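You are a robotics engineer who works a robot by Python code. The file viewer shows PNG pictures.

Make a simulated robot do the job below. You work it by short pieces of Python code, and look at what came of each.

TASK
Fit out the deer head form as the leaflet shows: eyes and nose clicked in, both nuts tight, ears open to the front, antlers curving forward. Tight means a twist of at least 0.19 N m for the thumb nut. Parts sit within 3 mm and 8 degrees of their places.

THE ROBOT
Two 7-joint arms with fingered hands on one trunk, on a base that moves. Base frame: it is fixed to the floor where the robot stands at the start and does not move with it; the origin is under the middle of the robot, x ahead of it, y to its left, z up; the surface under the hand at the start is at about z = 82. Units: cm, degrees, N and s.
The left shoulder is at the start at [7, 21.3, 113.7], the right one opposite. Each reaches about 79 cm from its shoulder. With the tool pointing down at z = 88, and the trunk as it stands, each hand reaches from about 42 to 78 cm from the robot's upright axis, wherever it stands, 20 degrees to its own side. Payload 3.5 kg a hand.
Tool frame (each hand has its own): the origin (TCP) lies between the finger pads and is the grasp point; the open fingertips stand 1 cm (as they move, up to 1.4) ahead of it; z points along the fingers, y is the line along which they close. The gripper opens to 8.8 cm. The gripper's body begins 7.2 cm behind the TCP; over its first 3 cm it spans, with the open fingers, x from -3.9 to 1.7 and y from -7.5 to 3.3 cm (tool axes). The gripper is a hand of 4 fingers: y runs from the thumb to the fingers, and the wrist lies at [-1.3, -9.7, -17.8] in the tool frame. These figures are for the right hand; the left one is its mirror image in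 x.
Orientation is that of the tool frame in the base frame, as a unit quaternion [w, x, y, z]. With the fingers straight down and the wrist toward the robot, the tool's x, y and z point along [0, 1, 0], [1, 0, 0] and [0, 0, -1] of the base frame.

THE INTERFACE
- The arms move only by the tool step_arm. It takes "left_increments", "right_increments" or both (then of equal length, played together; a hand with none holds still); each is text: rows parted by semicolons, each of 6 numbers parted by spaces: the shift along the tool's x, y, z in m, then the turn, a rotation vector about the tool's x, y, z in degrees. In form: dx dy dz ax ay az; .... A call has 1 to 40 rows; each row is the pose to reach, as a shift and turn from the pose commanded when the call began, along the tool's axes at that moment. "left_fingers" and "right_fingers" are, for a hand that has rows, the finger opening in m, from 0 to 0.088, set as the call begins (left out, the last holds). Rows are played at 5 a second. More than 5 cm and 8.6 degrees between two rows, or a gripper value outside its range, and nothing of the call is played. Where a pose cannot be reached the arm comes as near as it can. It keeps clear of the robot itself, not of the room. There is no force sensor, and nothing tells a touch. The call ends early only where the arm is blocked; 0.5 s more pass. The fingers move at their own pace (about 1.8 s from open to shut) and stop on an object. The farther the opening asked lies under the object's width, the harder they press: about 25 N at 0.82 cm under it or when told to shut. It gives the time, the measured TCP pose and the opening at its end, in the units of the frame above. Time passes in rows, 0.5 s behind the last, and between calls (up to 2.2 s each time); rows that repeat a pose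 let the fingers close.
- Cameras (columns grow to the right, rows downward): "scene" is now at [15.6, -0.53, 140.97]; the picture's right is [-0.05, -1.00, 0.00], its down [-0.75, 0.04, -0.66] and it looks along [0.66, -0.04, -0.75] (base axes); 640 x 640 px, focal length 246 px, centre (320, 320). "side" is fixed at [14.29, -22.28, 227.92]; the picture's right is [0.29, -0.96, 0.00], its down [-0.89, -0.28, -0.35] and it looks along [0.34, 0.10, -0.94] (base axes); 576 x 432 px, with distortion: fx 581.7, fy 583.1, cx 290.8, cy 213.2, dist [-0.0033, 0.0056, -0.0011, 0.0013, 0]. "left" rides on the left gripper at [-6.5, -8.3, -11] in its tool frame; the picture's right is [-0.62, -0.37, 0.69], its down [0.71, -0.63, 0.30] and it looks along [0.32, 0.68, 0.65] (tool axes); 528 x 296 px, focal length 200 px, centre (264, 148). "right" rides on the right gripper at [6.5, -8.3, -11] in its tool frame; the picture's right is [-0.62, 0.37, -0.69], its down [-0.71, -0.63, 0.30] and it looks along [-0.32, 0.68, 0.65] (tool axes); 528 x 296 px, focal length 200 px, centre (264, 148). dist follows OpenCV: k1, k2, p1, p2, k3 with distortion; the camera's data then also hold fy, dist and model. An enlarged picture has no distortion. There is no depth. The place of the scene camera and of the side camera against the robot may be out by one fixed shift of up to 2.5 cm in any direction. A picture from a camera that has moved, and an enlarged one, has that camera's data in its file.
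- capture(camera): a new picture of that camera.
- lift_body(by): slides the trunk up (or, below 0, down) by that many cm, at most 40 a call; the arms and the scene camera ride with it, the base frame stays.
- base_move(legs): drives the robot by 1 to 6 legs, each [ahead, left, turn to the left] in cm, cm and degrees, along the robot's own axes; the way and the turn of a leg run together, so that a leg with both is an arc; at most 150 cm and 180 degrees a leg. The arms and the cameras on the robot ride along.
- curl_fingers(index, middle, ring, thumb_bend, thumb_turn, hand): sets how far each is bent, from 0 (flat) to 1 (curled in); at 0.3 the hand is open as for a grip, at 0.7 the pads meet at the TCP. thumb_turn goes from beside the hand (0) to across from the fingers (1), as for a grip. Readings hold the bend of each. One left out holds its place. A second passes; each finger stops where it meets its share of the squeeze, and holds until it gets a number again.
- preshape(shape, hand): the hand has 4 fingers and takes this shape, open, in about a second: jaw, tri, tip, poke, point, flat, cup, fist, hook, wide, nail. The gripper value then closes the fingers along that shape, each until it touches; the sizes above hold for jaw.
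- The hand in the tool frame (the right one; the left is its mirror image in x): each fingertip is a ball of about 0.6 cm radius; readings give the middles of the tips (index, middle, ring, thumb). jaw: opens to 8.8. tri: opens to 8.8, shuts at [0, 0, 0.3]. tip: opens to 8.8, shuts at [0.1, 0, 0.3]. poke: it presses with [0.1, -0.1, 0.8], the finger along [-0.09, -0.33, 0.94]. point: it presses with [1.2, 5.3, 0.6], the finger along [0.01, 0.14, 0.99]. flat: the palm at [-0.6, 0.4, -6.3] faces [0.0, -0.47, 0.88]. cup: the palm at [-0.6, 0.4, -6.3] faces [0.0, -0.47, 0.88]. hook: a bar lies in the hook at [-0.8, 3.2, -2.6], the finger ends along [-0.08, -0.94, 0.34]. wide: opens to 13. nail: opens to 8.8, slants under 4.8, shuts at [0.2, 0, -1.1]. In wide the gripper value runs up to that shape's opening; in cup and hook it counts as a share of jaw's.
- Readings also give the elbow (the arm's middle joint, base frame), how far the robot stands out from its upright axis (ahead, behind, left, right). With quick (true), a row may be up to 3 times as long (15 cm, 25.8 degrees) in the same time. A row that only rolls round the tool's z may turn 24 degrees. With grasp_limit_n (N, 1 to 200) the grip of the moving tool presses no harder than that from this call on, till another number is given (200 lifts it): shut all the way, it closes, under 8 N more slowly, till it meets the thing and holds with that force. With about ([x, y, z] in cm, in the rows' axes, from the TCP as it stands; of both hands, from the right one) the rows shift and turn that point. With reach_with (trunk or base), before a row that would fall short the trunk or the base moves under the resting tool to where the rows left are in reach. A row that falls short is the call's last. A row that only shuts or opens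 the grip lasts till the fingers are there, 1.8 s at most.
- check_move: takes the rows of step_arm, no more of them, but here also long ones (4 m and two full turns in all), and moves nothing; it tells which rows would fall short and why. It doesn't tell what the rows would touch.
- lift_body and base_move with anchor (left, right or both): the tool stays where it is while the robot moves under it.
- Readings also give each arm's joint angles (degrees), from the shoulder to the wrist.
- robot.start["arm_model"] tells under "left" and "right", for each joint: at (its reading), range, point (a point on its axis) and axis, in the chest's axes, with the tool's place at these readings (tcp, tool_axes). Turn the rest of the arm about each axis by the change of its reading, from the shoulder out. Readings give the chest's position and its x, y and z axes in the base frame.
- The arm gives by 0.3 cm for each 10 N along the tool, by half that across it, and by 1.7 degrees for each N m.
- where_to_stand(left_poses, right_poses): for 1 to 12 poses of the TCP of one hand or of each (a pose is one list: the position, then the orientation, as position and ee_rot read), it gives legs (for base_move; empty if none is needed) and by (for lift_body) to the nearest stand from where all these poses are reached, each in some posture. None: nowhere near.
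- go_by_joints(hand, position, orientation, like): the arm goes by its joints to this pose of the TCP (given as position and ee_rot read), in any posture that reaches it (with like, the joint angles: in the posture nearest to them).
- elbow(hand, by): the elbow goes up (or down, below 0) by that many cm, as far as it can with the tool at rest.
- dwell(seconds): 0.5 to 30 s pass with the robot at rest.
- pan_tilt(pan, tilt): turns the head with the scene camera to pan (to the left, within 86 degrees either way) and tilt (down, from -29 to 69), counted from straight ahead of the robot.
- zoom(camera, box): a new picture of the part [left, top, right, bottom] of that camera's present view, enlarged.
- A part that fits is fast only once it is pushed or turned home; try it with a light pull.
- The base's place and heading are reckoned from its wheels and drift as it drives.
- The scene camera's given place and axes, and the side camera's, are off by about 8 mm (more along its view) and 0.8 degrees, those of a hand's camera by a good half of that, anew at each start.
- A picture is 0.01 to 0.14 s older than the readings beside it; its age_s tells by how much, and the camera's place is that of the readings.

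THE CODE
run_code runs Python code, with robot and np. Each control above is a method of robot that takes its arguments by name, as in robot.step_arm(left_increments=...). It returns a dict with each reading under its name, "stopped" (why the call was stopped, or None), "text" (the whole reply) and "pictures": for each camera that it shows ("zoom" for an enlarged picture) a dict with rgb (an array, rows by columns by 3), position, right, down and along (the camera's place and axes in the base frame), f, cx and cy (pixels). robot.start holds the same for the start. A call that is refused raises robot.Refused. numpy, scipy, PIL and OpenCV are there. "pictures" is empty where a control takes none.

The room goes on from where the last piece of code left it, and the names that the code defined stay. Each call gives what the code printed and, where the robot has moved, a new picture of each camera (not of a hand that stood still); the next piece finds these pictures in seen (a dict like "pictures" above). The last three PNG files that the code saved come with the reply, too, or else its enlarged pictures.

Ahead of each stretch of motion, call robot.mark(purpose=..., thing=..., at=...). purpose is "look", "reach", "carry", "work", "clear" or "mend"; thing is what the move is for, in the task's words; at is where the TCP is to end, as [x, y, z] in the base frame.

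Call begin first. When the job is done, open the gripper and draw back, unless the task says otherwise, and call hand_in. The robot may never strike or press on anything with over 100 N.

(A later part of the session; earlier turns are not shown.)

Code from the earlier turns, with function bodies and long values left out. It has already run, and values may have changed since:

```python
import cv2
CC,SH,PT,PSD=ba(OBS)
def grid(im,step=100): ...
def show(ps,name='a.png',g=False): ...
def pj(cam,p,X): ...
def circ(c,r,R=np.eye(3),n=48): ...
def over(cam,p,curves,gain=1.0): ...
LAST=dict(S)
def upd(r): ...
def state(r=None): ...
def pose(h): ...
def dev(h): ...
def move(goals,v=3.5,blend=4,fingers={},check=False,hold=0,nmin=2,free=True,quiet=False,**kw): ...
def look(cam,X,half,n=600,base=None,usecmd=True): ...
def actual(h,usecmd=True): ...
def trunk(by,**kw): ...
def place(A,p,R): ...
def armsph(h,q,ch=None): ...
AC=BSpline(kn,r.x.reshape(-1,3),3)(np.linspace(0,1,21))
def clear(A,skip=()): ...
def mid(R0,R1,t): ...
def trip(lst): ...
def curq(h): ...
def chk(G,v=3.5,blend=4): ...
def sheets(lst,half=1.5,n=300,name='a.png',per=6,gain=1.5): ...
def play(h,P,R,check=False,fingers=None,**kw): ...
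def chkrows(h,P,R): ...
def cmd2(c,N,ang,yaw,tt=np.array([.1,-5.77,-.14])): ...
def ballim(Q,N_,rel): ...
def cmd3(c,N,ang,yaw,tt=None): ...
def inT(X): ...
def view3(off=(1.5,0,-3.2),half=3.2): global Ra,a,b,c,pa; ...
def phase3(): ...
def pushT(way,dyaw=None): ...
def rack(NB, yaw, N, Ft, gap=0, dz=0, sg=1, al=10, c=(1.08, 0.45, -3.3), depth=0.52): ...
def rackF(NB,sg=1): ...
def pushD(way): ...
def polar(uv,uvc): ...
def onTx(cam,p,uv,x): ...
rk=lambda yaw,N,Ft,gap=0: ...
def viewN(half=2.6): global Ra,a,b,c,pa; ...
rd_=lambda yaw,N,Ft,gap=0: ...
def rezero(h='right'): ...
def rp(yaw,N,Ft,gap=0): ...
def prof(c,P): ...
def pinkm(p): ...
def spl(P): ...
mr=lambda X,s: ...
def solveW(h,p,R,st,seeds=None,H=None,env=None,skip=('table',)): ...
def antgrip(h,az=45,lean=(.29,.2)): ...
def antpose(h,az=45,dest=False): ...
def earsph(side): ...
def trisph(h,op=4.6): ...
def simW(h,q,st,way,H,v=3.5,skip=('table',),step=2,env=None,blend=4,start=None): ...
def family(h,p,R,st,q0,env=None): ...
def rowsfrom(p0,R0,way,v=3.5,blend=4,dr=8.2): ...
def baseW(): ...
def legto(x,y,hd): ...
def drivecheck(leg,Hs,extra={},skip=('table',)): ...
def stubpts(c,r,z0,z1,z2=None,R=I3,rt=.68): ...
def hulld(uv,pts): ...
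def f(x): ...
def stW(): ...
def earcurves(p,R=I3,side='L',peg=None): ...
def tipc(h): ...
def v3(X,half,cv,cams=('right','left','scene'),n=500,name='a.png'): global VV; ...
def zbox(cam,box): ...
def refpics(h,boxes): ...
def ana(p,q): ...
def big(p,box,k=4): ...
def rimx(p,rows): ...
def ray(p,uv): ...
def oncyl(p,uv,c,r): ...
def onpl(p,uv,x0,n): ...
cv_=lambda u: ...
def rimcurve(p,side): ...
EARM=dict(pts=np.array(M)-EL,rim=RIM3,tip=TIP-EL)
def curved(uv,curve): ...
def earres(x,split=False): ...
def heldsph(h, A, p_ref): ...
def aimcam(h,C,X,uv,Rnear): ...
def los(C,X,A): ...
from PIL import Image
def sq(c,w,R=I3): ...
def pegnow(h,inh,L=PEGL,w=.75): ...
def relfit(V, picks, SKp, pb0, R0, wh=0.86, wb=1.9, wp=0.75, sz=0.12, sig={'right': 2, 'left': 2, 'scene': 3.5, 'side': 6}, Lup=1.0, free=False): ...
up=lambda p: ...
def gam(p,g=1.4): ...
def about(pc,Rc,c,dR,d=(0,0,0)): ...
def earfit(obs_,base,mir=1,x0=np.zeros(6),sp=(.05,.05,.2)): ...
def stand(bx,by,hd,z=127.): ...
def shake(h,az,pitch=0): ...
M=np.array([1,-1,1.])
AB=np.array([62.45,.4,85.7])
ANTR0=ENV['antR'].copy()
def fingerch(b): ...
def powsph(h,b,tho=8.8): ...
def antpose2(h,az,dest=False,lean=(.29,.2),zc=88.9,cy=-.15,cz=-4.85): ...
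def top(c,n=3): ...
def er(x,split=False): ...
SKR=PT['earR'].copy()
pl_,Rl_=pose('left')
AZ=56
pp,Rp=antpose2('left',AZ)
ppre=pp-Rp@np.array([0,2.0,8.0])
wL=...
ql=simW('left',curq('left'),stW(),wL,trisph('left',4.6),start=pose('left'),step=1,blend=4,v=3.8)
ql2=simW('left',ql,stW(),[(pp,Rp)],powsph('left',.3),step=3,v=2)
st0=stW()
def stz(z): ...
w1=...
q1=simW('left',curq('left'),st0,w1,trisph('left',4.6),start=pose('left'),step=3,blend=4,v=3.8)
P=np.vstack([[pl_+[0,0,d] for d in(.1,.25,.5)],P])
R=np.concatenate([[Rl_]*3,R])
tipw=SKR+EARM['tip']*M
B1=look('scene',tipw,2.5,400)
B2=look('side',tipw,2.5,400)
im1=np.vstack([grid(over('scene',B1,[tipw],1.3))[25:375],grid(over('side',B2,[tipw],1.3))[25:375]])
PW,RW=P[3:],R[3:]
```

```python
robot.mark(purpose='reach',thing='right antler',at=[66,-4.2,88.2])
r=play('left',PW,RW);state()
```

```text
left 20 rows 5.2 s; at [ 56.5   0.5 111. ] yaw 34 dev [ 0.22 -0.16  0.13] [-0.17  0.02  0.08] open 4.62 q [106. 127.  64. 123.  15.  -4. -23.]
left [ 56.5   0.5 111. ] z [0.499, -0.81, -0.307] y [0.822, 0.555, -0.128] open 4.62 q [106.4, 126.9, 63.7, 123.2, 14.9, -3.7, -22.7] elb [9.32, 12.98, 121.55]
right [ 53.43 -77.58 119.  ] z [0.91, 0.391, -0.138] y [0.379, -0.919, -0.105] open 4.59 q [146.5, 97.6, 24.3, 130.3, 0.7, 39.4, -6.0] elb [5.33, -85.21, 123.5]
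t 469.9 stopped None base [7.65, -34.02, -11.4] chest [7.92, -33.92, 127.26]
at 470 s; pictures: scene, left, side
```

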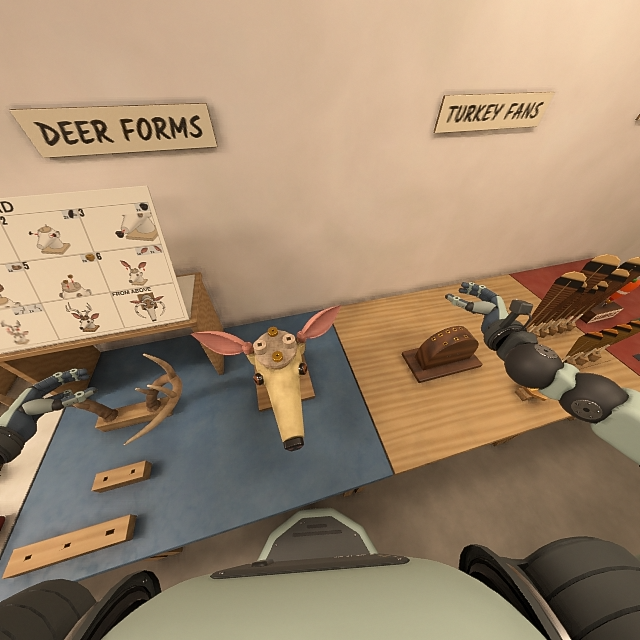

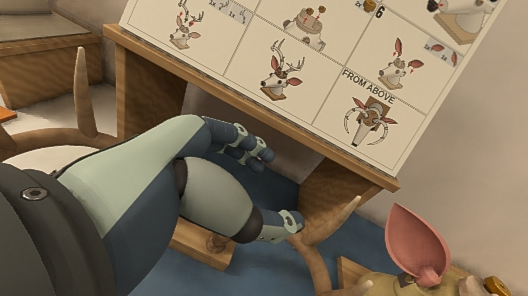

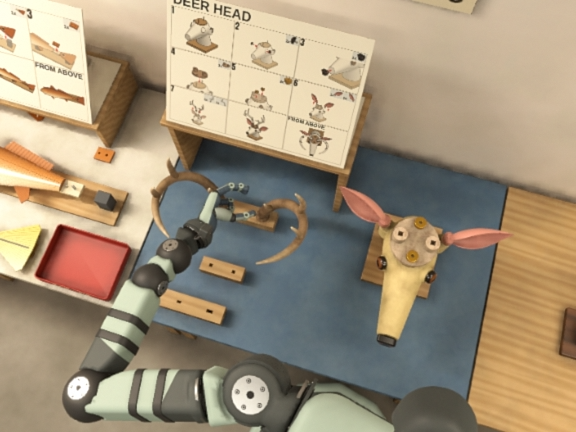

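```python
z1=robot.zoom(camera='left',box=[195,0,275,45])['pictures']['zoom'];z2=robot.zoom(camera='left',box=[310,85,420,150])['pictures']['zoom']
Image.fromarray(np.hstack([cv2.resize(z['rgb'],None,fx=1.4,fy=1.4,interpolation=cv2.INTER_CUBIC) for z in(z1,z2)])).save('b.png')
print({k:PT[k] for k in PT if k.startswith('ant')})
SS=sheets([(c,k) for c in('scene','side') for k in('antRt1','antRt2','antRt3','antRtip')]+[('left','antRt1'),('left','antRt2'),('left','antRt3'),('left','arackFR')],1.8,n=300,per=4)
```

```text
{'antLt1': array([61.47, 12.91, 97.93]), 'antLt2': array([ 61.29,  20.76, 110.23]), 'antLt3': array([ 54.25,  21.96, 108.57]), 'antLtip': array([ 45.95,  16.29, 102.52]), 'antRt1': array([61.48, -0.91, 97.93]), 'antRt2': array([ 61.25,  -8.71, 110.23]), 'antRt3': array([ 54.24,  -9.9 , 108.57]), 'antRtip': array([ 45.92,  -4.28, 102.51])}
at 470 s; pictures: b.png, a.png
```

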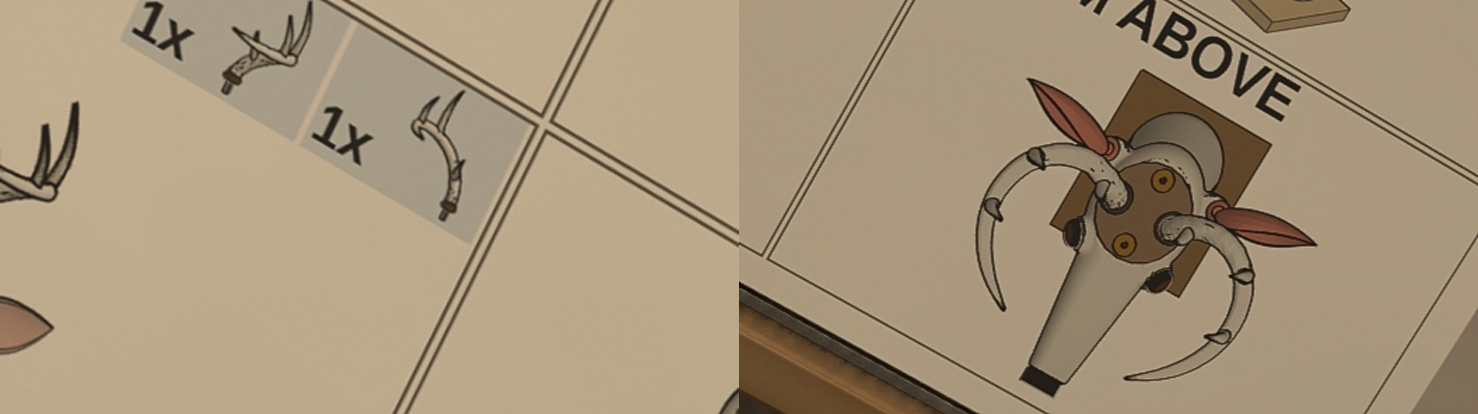

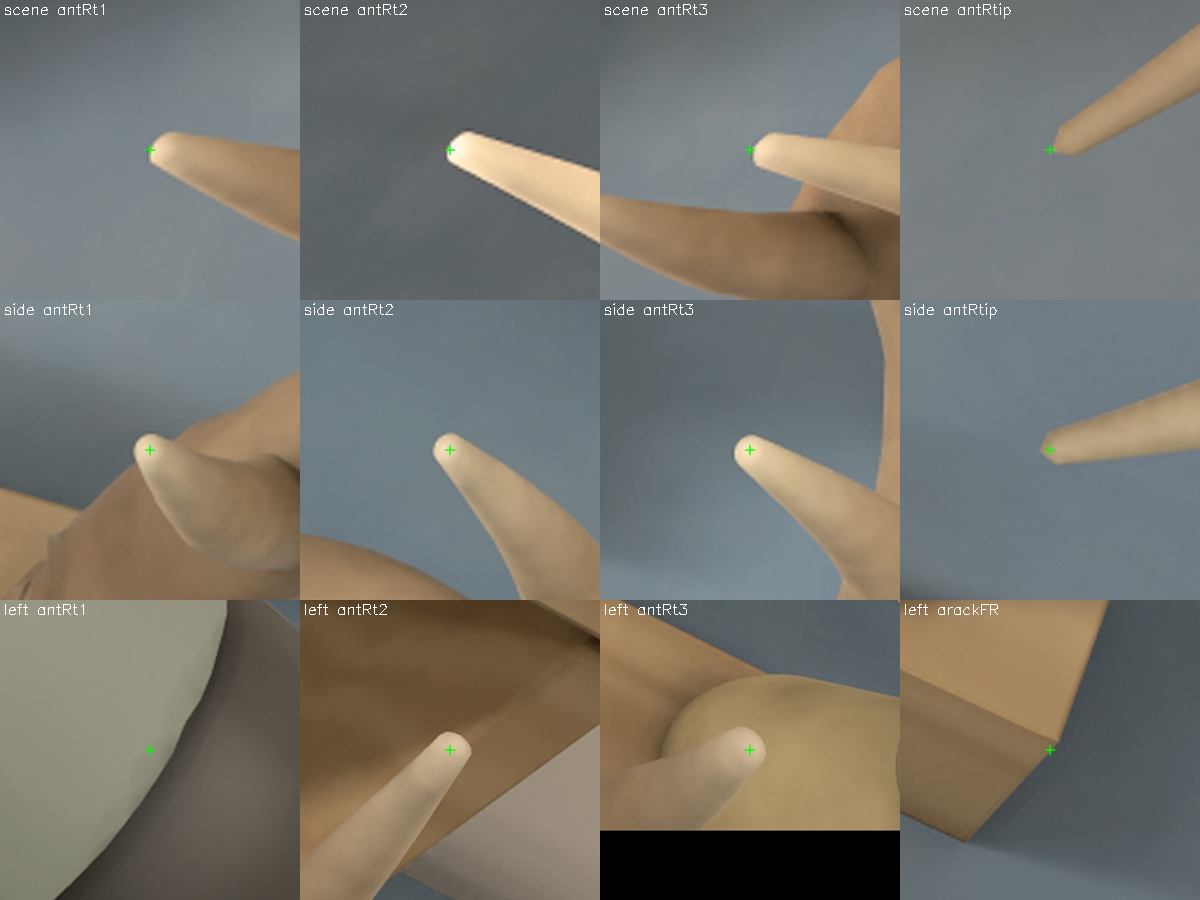

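```python
HO=powsph('left',.3);p_,R_=pose('left')
for dz in(0,4,8): print(dz,top(clear(place(HO,p_-[0,0,dz],R_))),top(clear(armsph('left',curq('left'))-[0,0,dz,0])))
st1=stz(stW()[2]-8)
for pre in([0,2.0,8.0],[0,1.0,8.0],[0,1,6.5],[0,0.5,7.5]):
    ppre=pp-Rp@np.array(pre);print(pre,ppre)
    q2=simW('left',curq('left'),st1,[(np.array([56.8,1.0,96.]),Rp),(ppre,Rp)],HO,step=1,v=3)
print(stW())
```

```text
0 [('antR', 7.3), ('shelf', 9.0), ('leaflet', 10.0)] [('antL', 13.3), ('antR', 17.3), ('erack', 28.5)]
4 [('antR', 6.7), ('antL', 7.5), ('shelf', 8.7)] [('antL', 10.2), ('antR', 14.8), ('erack', 24.6)]
8 [('antR', 4.4), ('antL', 5.1), ('shelf', 9.6)] [('antL', 7.7), ('antR', 13.0), ('erack', 20.7)]
[0, 2.0, 8.0] [60.33  1.23 90.95]
  1 [ 56.   0. 102.] [106. 126.  61. 122.  12.  -4. -24.] err 0.0 mg 21 elb [ 11.  13. 114.] hand antR 3.9 arm antL 7.1
  2 [57.  1. 99.] [107. 125.  55. 119.   8.  -5. -27.] err 0.0 mg 22 elb [ 11.  13. 113.] hand antR 3.5 arm antL 5.9
  3 [57.  1. 97.] [109. 123.  47. 115.   2.  -7. -29.] err 0.0 mg 24 elb [ 12.  13. 113.] hand antR 3.6 arm antL 5.1
  4 [58.  1. 94.] [113. 118.  38. 110.  -3.  -8. -29.] err 0.0 mg 29 elb [ 15.  14. 112.] hand antR 2.8 arm antL 4.6
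  5 [60.  1. 92.] [118. 114.  29. 104.  -8.  -8. -29.] err 0.0 mg 33 elb [ 17.  14. 112.] hand antR 2.1 arm antL 4.8
  6 [60.  1. 91.] [122. 112.  24. 102. -10.  -9. -28.] err 0.0 mg 35 elb [ 18.  14. 112.] hand arack 1.8 arm antL 5.1
[0, 1.0, 8.0] [61.16  1.78 90.82]
  1 [ 56.   0. 102.] [106. 126.  62. 122.  13.  -4. -24.] err 0.0 mg 21 elb [ 11.  13. 114.] hand antR 3.9 arm antL 7.3
  2 [ 57.   1. 100.] [106. 125.  57. 120.   9.  -5. -26.] err 0.0 mg 22 elb [ 11.  13. 113.] hand antR 3.6 arm antL 6.2
  3 [57.  1. 97.] [108. 123.  50. 116.   4.  -6. -28.] err 0.0 mg 24 elb [ 12.  13. 113.] hand antR 3.4 arm antL 5.3
  4 [58.  1. 95.] [110. 120.  43. 112.  -1.  -7. -29.] err 0.0 mg 27 elb [ 14.  13. 113.] hand antR 3.7 arm antL 4.6
  5 [59.  1. 93.] [115. 116.  34. 106.  -5.  -8. -29.] err 0.0 mg 31 elb [ 16.  14. 112.] hand antR 2.6 arm antL 4.2
  6 [61.  2. 92.] [120. 112.  26. 102.  -9.  -9. -27.] err 0.0 mg 35 elb [ 18.  14. 112.] hand arack 2.4 arm antL 4.4
  7 [61.  2. 91.] [123. 110.  22.  99. -12. -10. -26.] err 0.0 mg 37 elb [ 19.  14. 112.] hand arack 1.7 arm antL 4.5
[0, 1, 6.5] [61.91  0.57 90.36]
  1 [ 56.   0. 102.] [106. 126.  61. 122.  13.  -4. -24.] err 0.0 mg 21 elb [ 11.  13. 114.] hand antR 3.9 arm antL 7.2
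  2 [ 57.   1. 100.] [107. 125.  56. 120.   9.  -5. -26.] err 0.0 mg 22 elb [ 11.  13. 113.] hand antR 3.6 arm antL 6.1
  3 [57.  1. 97.] [108. 123.  49. 116.   4.  -6. -28.] err 0.0 mg 24 elb [ 12.  13. 113.] hand antR 3.5 arm antL 5.3
  4 [58.  1. 95.] [111. 119.  41. 111.  -1.  -7. -29.] err 0.0 mg 28 elb [ 14.  14. 113.] hand antR 3.2 arm antL 4.7
  5 [60.  1. 93.] [117. 114.  31. 106.  -7.  -7. -28.] err 0.0 mg 33 elb [ 17.  14. 112.] hand antR 1.8 arm antL 4.7
  6 [61.  1. 91.] [124. 110.  21. 102. -11.  -7. -27.] err 0.0 mg 37 elb [ 19.  14. 112.] hand antR 1.9 arm antL 4.9
  7 [62.  1. 90.] [128. 109.  16.  99. -14.  -8. -26.] err 0.0 mg 38 elb [ 20.  14. 112.] hand arack 1.3 arm antL 5.1
[0, 0.5, 7.5] [61.82  1.65 90.61]
  1 [ 56.   0. 102.] [106. 126.  61. 122.  13.  -4. -24.] err 0.0 mg 21 elb [ 11.  13. 114.] hand antR 3.9 arm antL 7.2
  2 [ 57.   1. 100.] [107. 125.  56. 120.   9.  -5. -26.] err 0.0 mg 22 elb [ 11.  13. 113.] hand antR 3.6 arm antL 6.2
  3 [57.  1. 97.] [108. 123.  49. 116.   4.  -6. -28.] err 0.0 mg 24 elb [ 12.  13. 113.] hand antR 3.5 arm antL 5.3
  4 [58.  1. 95.] [111. 120.  42. 111.  -1.  -7. -29.] err 0.0 mg 27 elb [ 14.  14. 113.] hand antR 3.5 arm antL 4.5
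  5 [60.  1. 93.] [116. 115.  33. 105.  -6.  -8. -28.] err 0.0 mg 32 elb [ 17.  14. 112.] hand antR 2.5 arm antL 4.1
  6 [61.  2. 91.] [122. 111.  24. 101. -10.  -9. -27.] err 0.0 mg 36 elb [ 19.  14. 112.] hand arack 2.1 arm antL 4.3
  7 [62.  2. 91.] [126. 109.  18.  98. -13.  -9. -26.] err 0.0 mg 38 elb [ 20.  14. 112.] hand arack 1.5 arm antL 4.4
(np.float64(8.481585383136768), np.float64(-34.057980843696804), np.float64(127.26), np.float64(-12.003623233479018))
at 470 s; pictures: none, as the robot has not moved
```

```python
r=upd(robot.preshape(shape='jaw',hand='left'))
r=trunk(-8)
ppre=pp-Rp@np.array([0,1.3,7.8])
w=[(np.array([56.8,1.0,96.]),Rp),(ppre,Rp)];out=chk({'left':w},v=3)
r=move({'left':w},v=3);state();print(LAST['left_fingertips'])
```

```text
left (array([0.1 , 0.01, 0.08]), array([-0.35, -0.06,  0.09]))
right (array([ 0.14, -0.12,  0.  ]), array([ 0.15,  0.16, -0.15]))
6 rows: every row is in reach
left 6 rows; at [61.01  1.45 90.8 ] dev(tool) [ 0.18 -0.04 -0.1 ] [-0.26 -0.08  0.21] open 8.75
left [60.98  1.48 90.77] z [0.5, -0.81, -0.307] y [0.822, 0.555, -0.126] open 8.75 q [126.9, 115.3, 23.5, 101.3, -5.4, -9.1, -30.7] elb [16.59, 13.64, 110.07]
right [ 53.42 -77.54 111.05] z [0.91, 0.392, -0.137] y [0.38, -0.919, -0.105] open 4.59 q [147.1, 97.8, 24.1, 130.3, 1.2, 39.4, -5.9] elb [5.44, -85.34, 115.15]
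t 473.9 stopped None base [7.65, -34.02, -11.4] chest [7.92, -33.98, 119.08]
[[-0.55, 4.78, 0.32], [0.9, 5.01, 0.32], [2.32, 5.1, -0.03], [-0.02, -4.99, 0.09]]
at 474 s; pictures: scene, right, left, side
```

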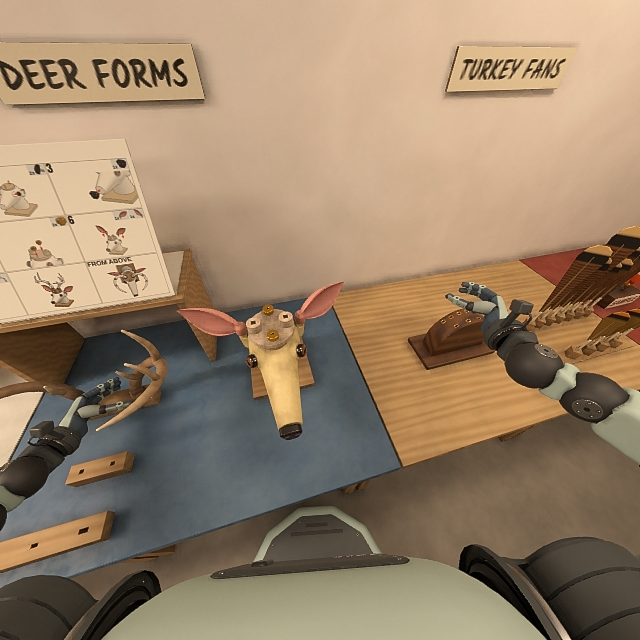

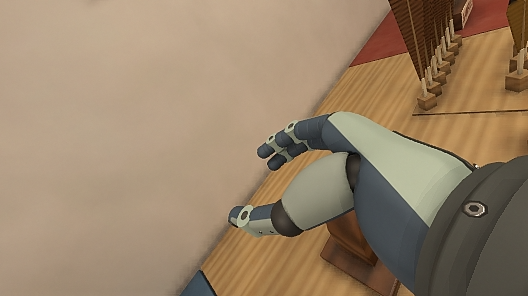

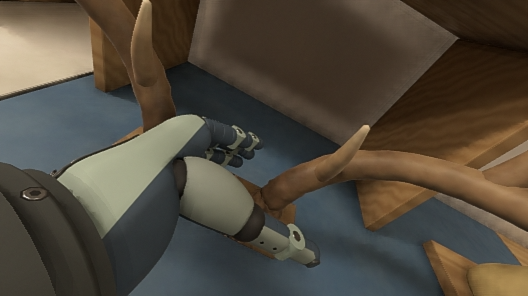

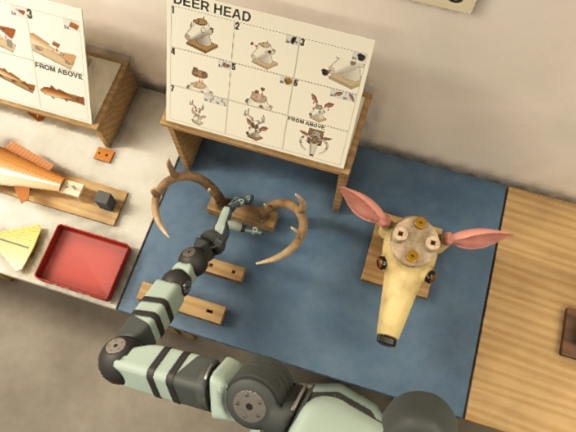

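```python
p_,R_=actual('left')
def fl(b,x): return p_+np.c_[[x]*4,fingerch(b)]@R_.T
cvs=[AC,circ(AB+[0,0,.5],1.7),fl(.3,-.6),fl(.3,2.35),PT['antRt1'],p_+R_@[.6,.4,-6.3]]
G1=look('left',AB+[0,0,4.5],7,700);G2=look('side',AB+[-2,3,4],9,700)
show([grid(over('left',G1,cvs,1.6)),grid(over('side',G2,cvs,1.4))])
G3=look('scene',AB+[-2,3,4],9,700);show([grid(over('scene',G3,cvs,1.5))],'b.png')
```

```text
at 474 s; pictures: a.png, b.png
```

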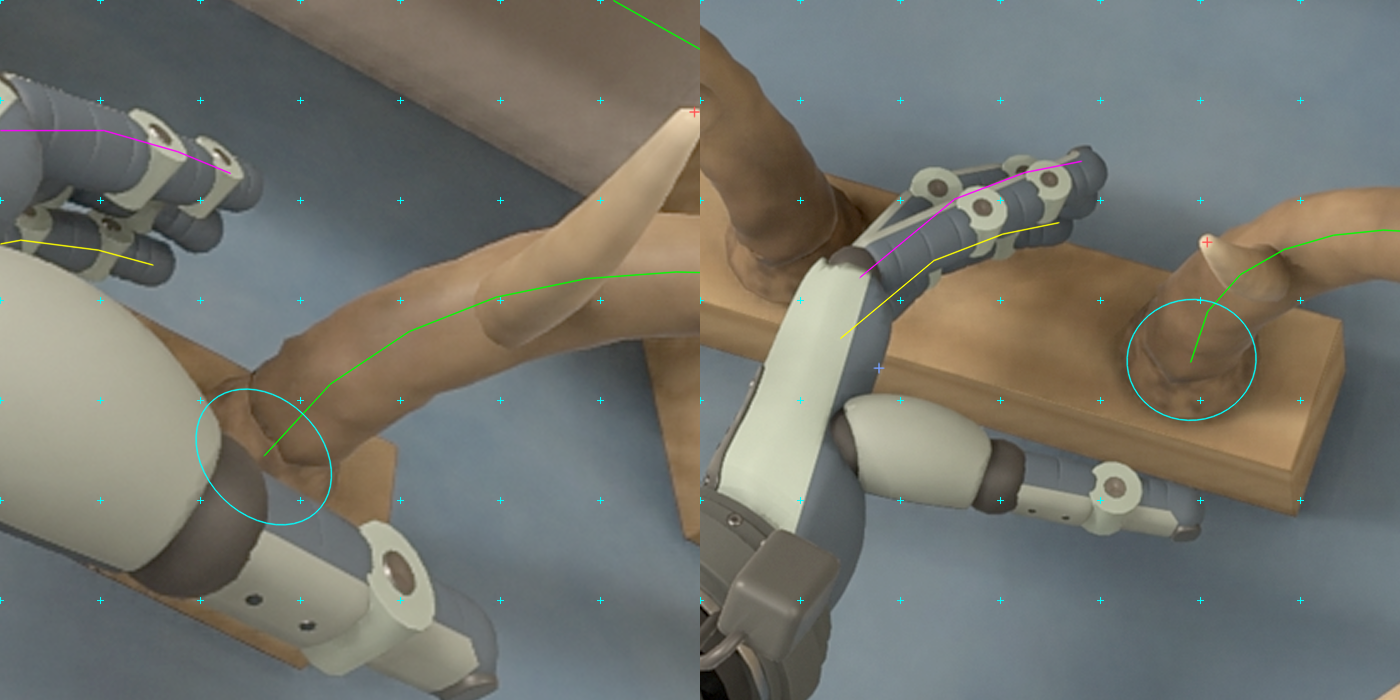

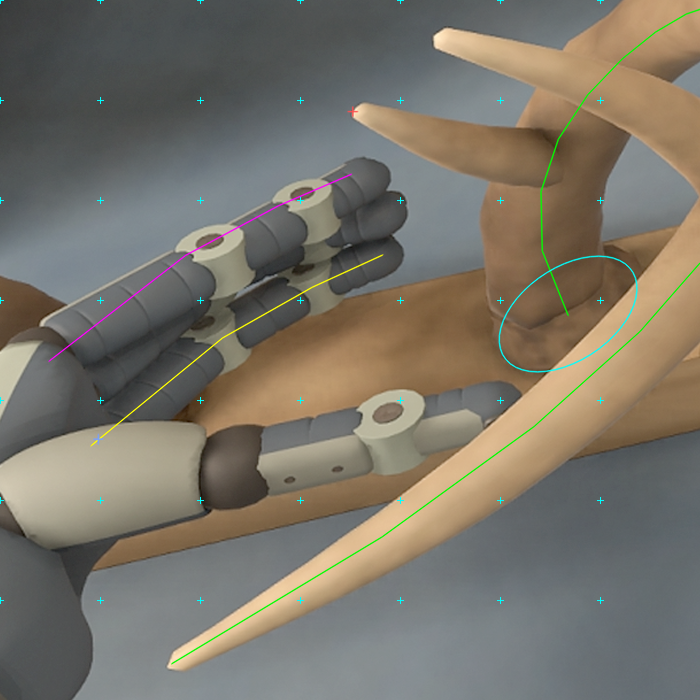

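```python
J={'PIP':[(158,132),(283,207),(209,241)],'DIP':[(220,155),(349,179),(302,194)],'MCP':[None,(152,268),(42,345)],'tIP':[(398,571),(416,487),(387,412)],'tMCP':[(205,520),(298,475),(232,467)],'tbase':[None,(152,435),(5,505)],'midPIP':[None,(237,187),None],'ringPIP':[(30,213),None,(205,322)],'ringDIP':[(112,228),None,(303,270)]}
for k,uv in J.items():
    L=[(c,g,u) for c,g,u in zip(('left','side','scene'),(G1,G2,G3),uv) if u]
    if len(L)>1: X=trip(L);print(k,np.round(R_.T@(X-p_),2),[np.round(pj(c,g,X)[0]-u) for c,g,u in L])
print(np.round(fingerch(.3),2))
G4=look('side',p_+R_@[0,0,-4],6.5,900)
Rg=lambda y,z,x=-.6:p_+R_@[x,y,z]
cv2_=[np.array([Rg(y,-9),Rg(y,1)]) for y in(-4,-2,0,2,4)]+[np.array([Rg(-5,z),Rg(5,z)]) for z in(-8,-6,-4,-2,0)]
show([over('side',G4,cv2_,1.4)])
```

```text
PIP [-1.36  3.58 -3.04] [array([-1.,  1.]), array([ 2., -0.]), array([-2.,  0.])]
DIP [-1.17  4.28 -1.03] [array([-1.,  1.]), array([ 2., -0.]), array([-2.,  0.])]
MCP [-0.84  2.65 -6.59] [array([ 4., -3.]), array([-4.,  5.])]
tIP [-0.85 -4.65 -1.65] [array([-1.,  2.]), array([ 2., -1.]), array([-2.,  0.])]
tMCP [-0.58 -3.85 -4.45] [array([-4., -7.]), array([2., 4.]), array([-1., -1.])]
tbase [-0.97 -2.31 -8.01] [array([-2.,  2.]), array([ 2., -3.])]
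ringPIP [ 1.7   4.42 -3.66] [array([ 0., -1.]), array([0., 0.])]
ringDIP [ 1.74  4.97 -1.49] [array([-0.,  0.]), array([-0., -0.])]
[[ 2.4  -6.5 ]
 [ 4.36 -3.48]
 [ 4.9  -1.45]
 [ 5.04  0.14]]
at 474 s; pictures: a.png
```

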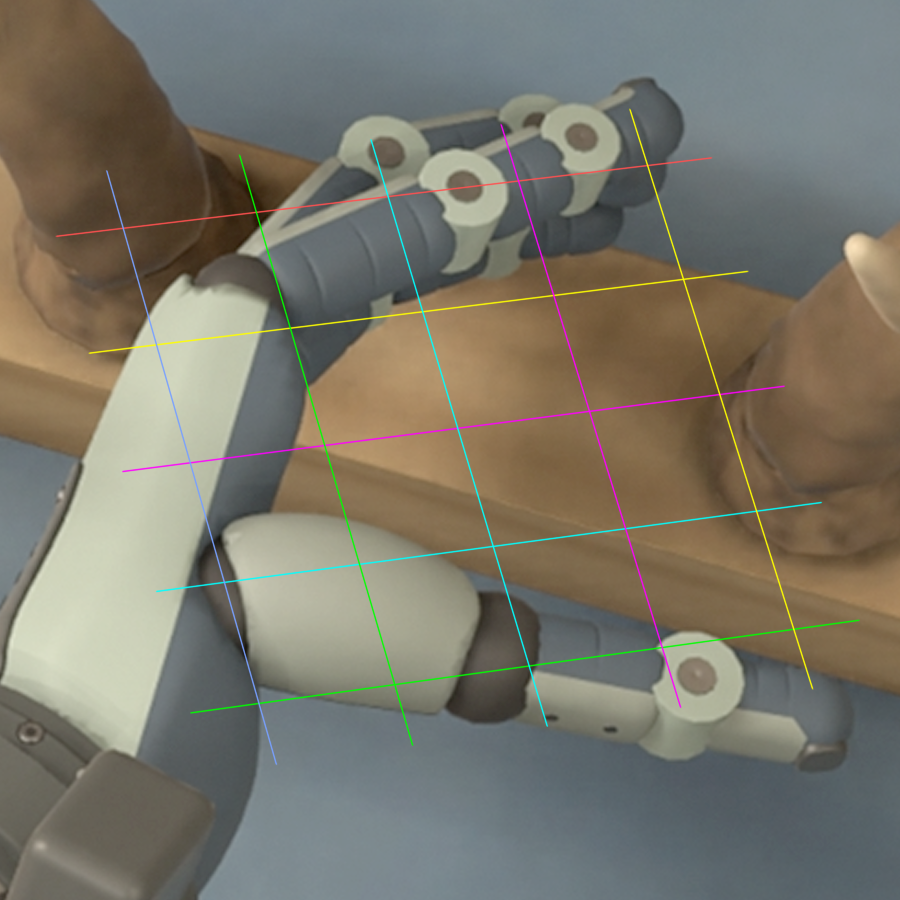

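```python
pin=pp-Rp@np.array([0,-.1,.05])
r=move({'left':[(pin,Rp)]},v=1.8)
p_,R_=actual('left')
cvs=[AC,circ(AB+[0,0,.5],1.7),PT['antRt1'],p_+R_@[.6,.4,-6.3]]
G1=look('left',AB+[0,0,4.5],7,700);G2=look('side',AB+[1,-1,3],6.5,700)
show([grid(over('left',G1,cvs,1.6)),grid(over('side',G2,cvs,1.4))])
G3=look('scene',AB+[1,-1,3],7,700);show([grid(over('scene',G3,cvs,1.5))],'b.png')
```

```text
left 6 rows; at [66.03 -4.05 88.24] dev(tool) [ 0.1  -0.14  0.2 ] [ 0.22 -0.02  0.17] open 8.75
at 476 s; pictures: scene, left, side, a.png, b.png
```

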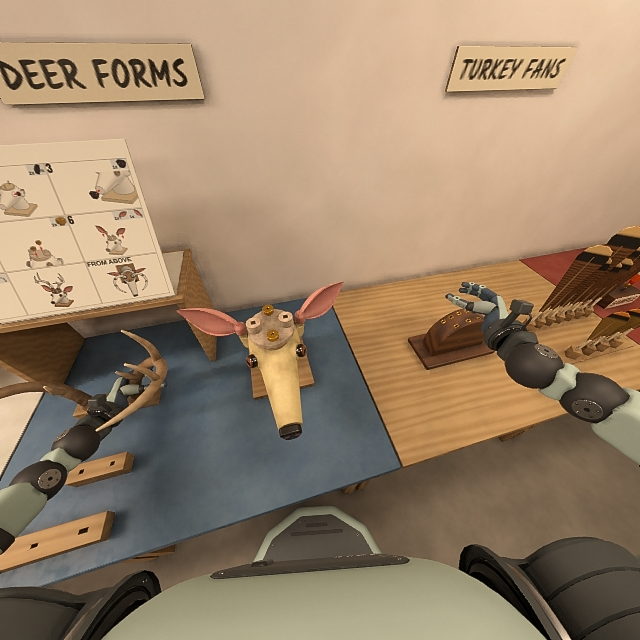

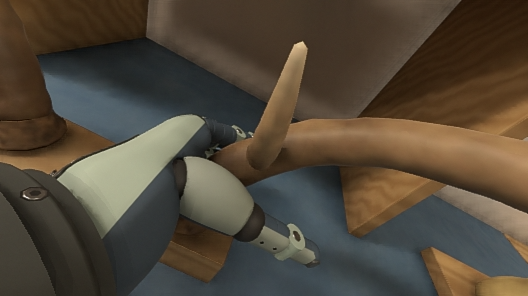

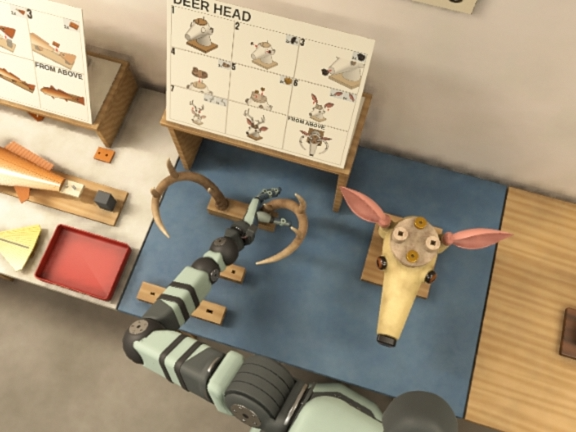

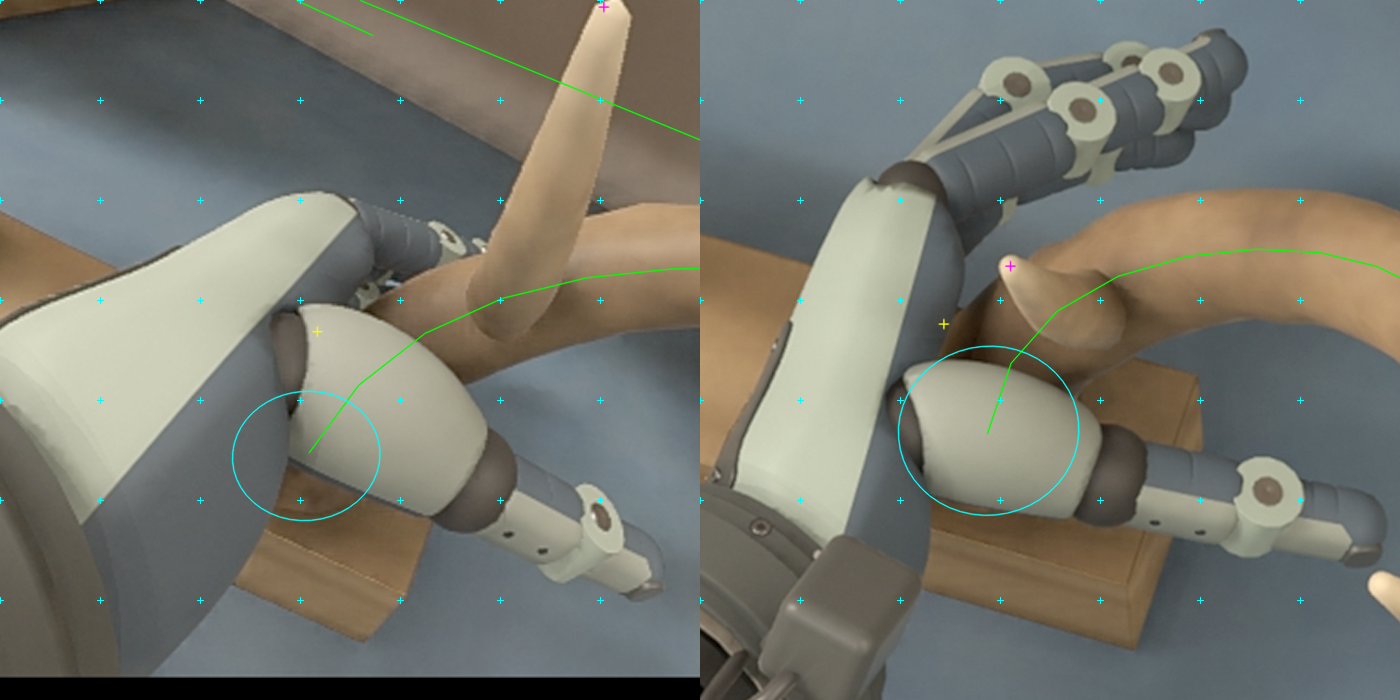

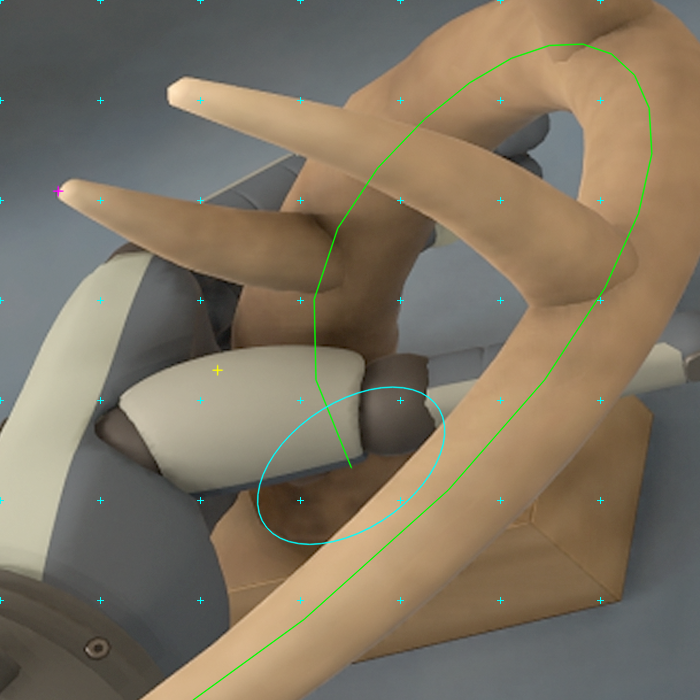

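```python
BXA=[[230,30,350,180],[330,100,528,240]]
K0=refpics('left',BXA);S0=look('side',AB+[-5,-5,12],15,700)
r=upd(robot.curl_fingers(index=1,middle=1,ring=1,hand='left'));print(r['text'][:900]);print(LAST['left_fingertips'])
print({k:v for k,v in LAST.items() if 'left' in k})
```

```text
time: 476.9
left_position: [65.1, -3.52, 88.11]
left_ee_rot: [0.494, 0.345, 0.732, -0.319]
left_opening: 5.59
left_shape: fingers
left_bend: [0.53, 0.58, 0.57, 0.33, 0.97]
left_fingertips: [[-0.79, 2.03, 0.59], [0.99, 2.06, 0.09], [2.47, 2.0, 0.15], [-0.02, -4.99, 0.09]]
left_joint angles: [157.1, 115.9, -3.5, 96.5, -4.0, -1.8, -34.1]
left_elbow: [21.67, 12.13, 106.07]
right_position: [53.28, -76.79, 111.07]
right_ee_rot: [-0.17, 0.744, 0.117, 0.636]
right_opening: 4.59
right_shape: tri
right_bend: [0.49, 0.49, 0.95, 0.49, 1.0]
right_fingertips: [[0.79, 2.92, 0.38], [-0.74, 2.94, 0.41], [-2.05, -0.61, -4.62], [-0.01, -3.02, 0.33]]
right_joint angles: [147.1, 97.8, 24.1, 130.3, 1.2, 39.4, -6.0]
right_elbow: [5.65, -85.08, 115.12]
trunk travel left (down, up): [-75.4, 8.6]
robot x, y, heading: [7.65, -34.02, -11.4]
stands out: [56.0, 26.5, 54.4, 57.6]
chest position: [8.0, -33.94, 119.22]

[[-0.79, 2.03, 0.59], [0.99, 2.06, 0.09], [2.47, 2.0, 0.15], [-0.02, -4.99, 0.09]]
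{'left_position': [65.1, -3.52, 88.11], 'left_ee_rot': [0.494, 0.345, 0.732, -0.319], 'left_opening': 5.59, 'left_shape': 'fingers', 'left_bend': [0.53, 0.58, 0.57, 0.33, 0.97], 'left_fingertips': [[-0.79, 2.03, 0.59], [0.99, 2.06, 0.09], [2.47, 2.0, 0.15], [-0.02, -4.99, 0.09]], 'left_joint angles': [157.1, 115.9, -3.5, 96.5, -4.0, -1.8, -34.1], 'left_elbow': [21.67, 12.13, 106.07], 'trunk travel left (down, up)': [-75.4, 8.6], "left joints allow a turn about the tool's z of": [40.0, -40.0]}
at 477 s; pictures: scene, left, side, 2295_zoom.png, 2296_zoom.png, 2297_zoom.png
```

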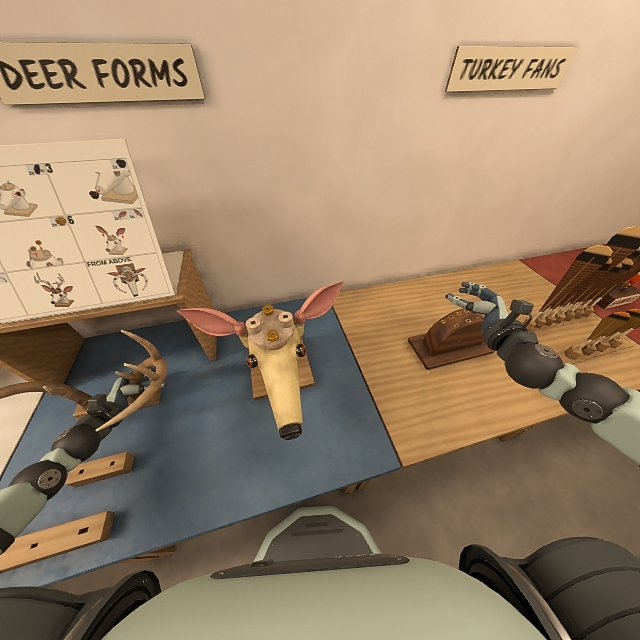

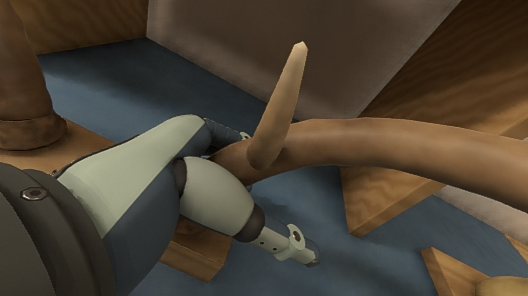

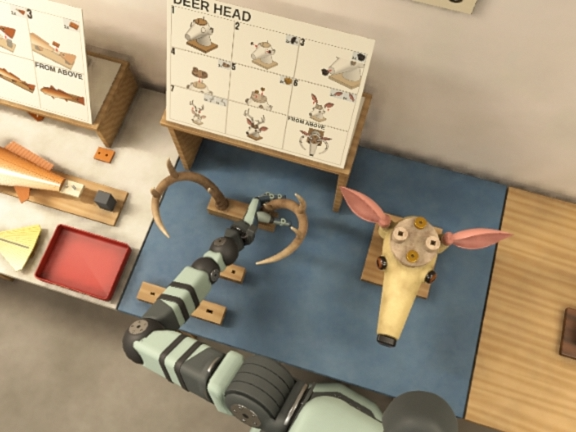

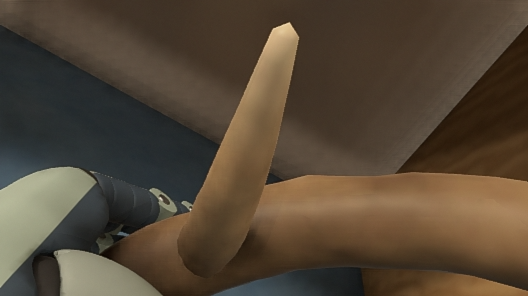

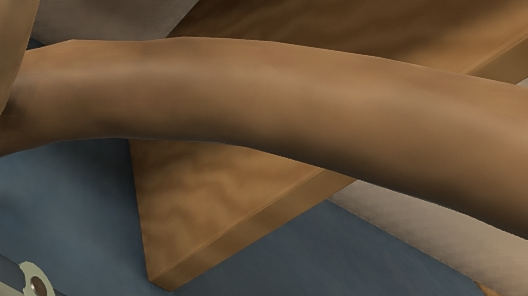

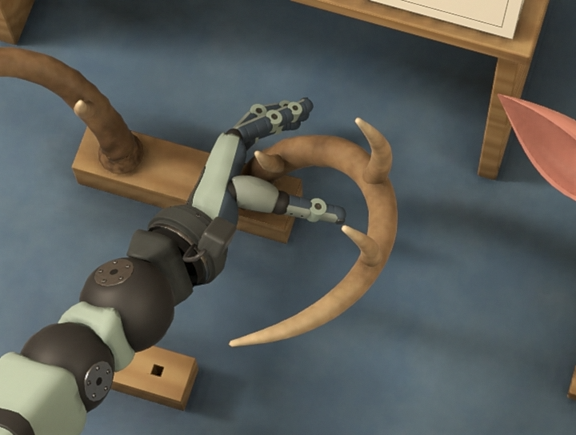

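```python
def holdon(h,n,**kw):
    r=upd(robot.step_arm(**{h+'_increments':'; '.join(['0 0 0 0 0 0']*n)},**kw));d=dev(h);print(round(LAST['time'],1),'bend',LAST[h+'_bend'],'tips',LAST[h+'_fingertips'],'dev',d[0],d[1],r['stopped']);return r
r=holdon('left',7,grasp_limit_n=30)
K1=refpics('left',BXA);S1=look('side',AB+[-5,-5,12],15,700)
G2=look('side',AB+[1,-1,3],6.5,700);G3=look('scene',AB+[1,-1,3],7,700)
Image.fromarray(np.hstack([ana(S0,S1),np.pad(np.vstack([ana(a,b) for a,b in zip(K0,K1)]),((0,108),(0,0),(0,0)))])).save('a.png');show([gam(G2),gam(G3)],'b.png')
```

```text
478.8 bend [0.81, 0.93, 0.86, 0.34, 0.98] tips [[-0.36, -1.21, -1.28], [0.75, -1.54, -3.7], [2.29, -1.82, -2.61], [-0.02, -4.99, 0.09]] dev [0.09 0.08 0.15] [0.42 0.12 0.39] None
at 479 s; pictures: scene, left, side, a.png, b.png
```

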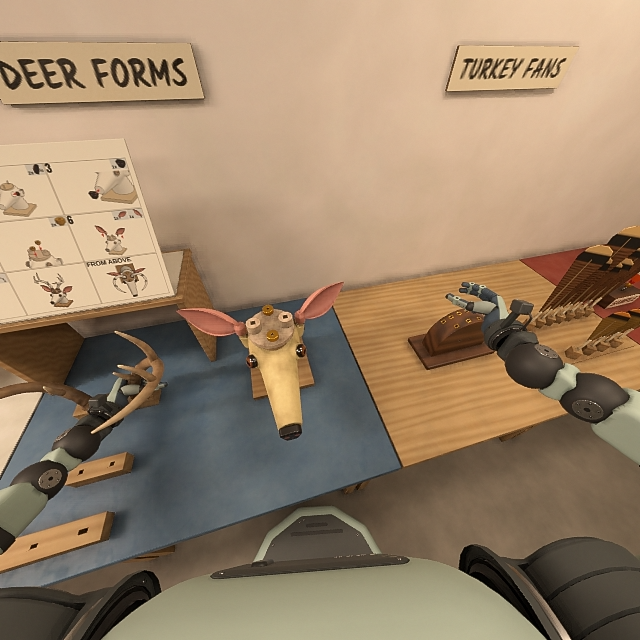

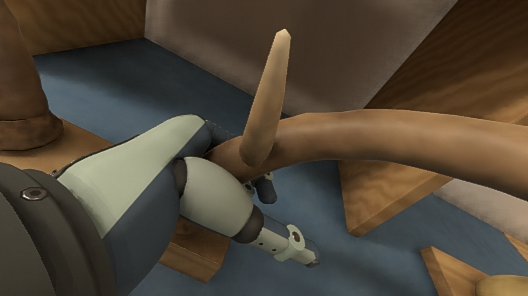

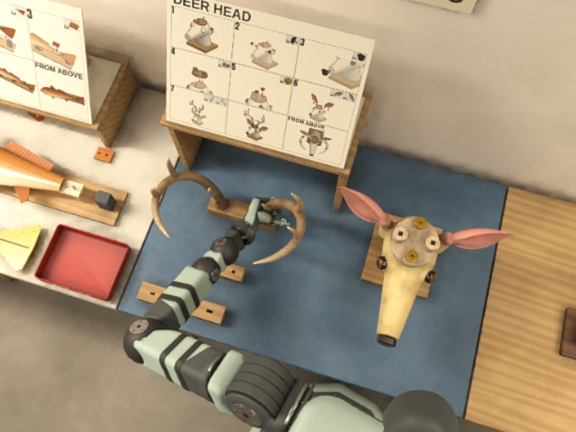

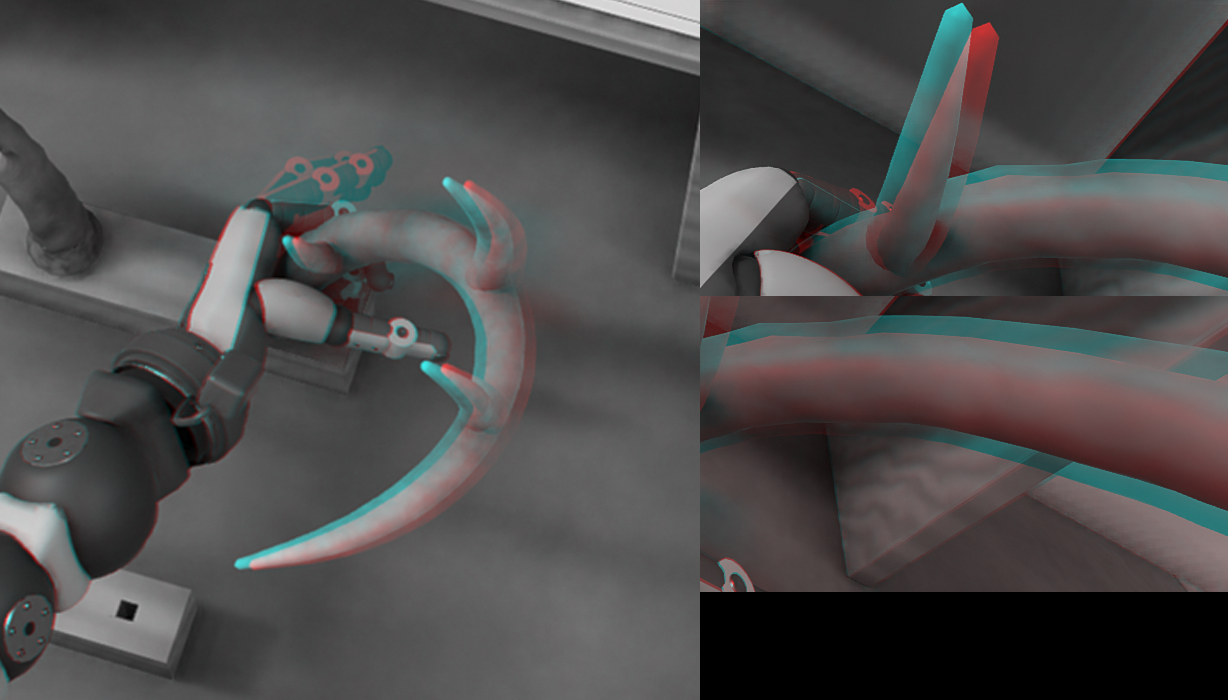

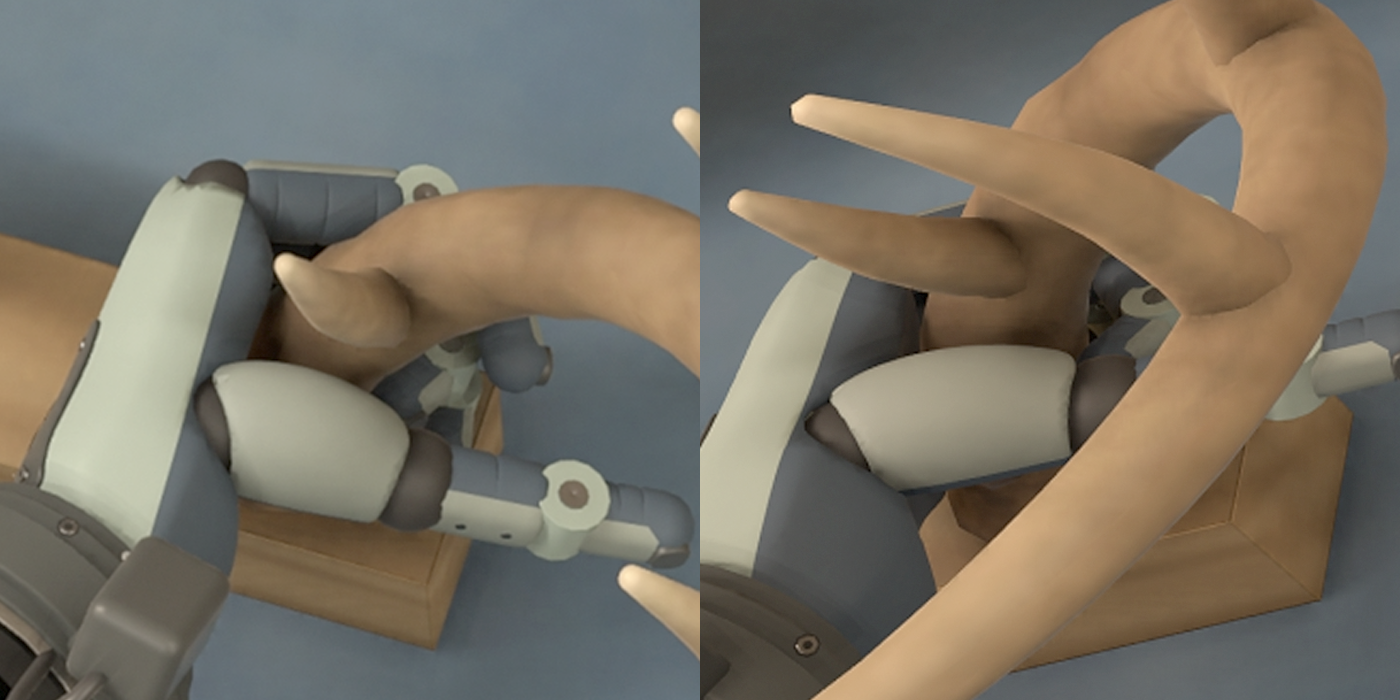

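```python
r=upd(robot.curl_fingers(thumb_bend=.75,hand='left'));d=dev('left');print(LAST['left_bend'],LAST['left_fingertips'],d)
K2=refpics('left',BXA);S2=look('side',AB+[-5,-5,12],15,700)
G2=look('side',AB+[1,-1,3],6.5,700);G3=look('scene',AB+[1,-1,3],7,700)
Image.fromarray(np.hstack([ana(S1,S2),np.pad(np.vstack([ana(a,b) for a,b in zip(K1,K2)]),((0,108),(0,0),(0,0)))])).save('a.png');show([gam(G2),gam(G3)],'b.png')
```

```text
[0.87, 0.94, 0.86, 0.4, 1.0] [[-0.45, -0.88, -2.71], [0.8, -1.22, -3.92], [2.25, -1.78, -2.64], [-0.21, -0.81, 0.18]] (array([ 0.01, -0.18,  0.41]), array([0.07, 0.29, 0.7 ]))
at 480 s; pictures: scene, left, side, a.png, b.png
```

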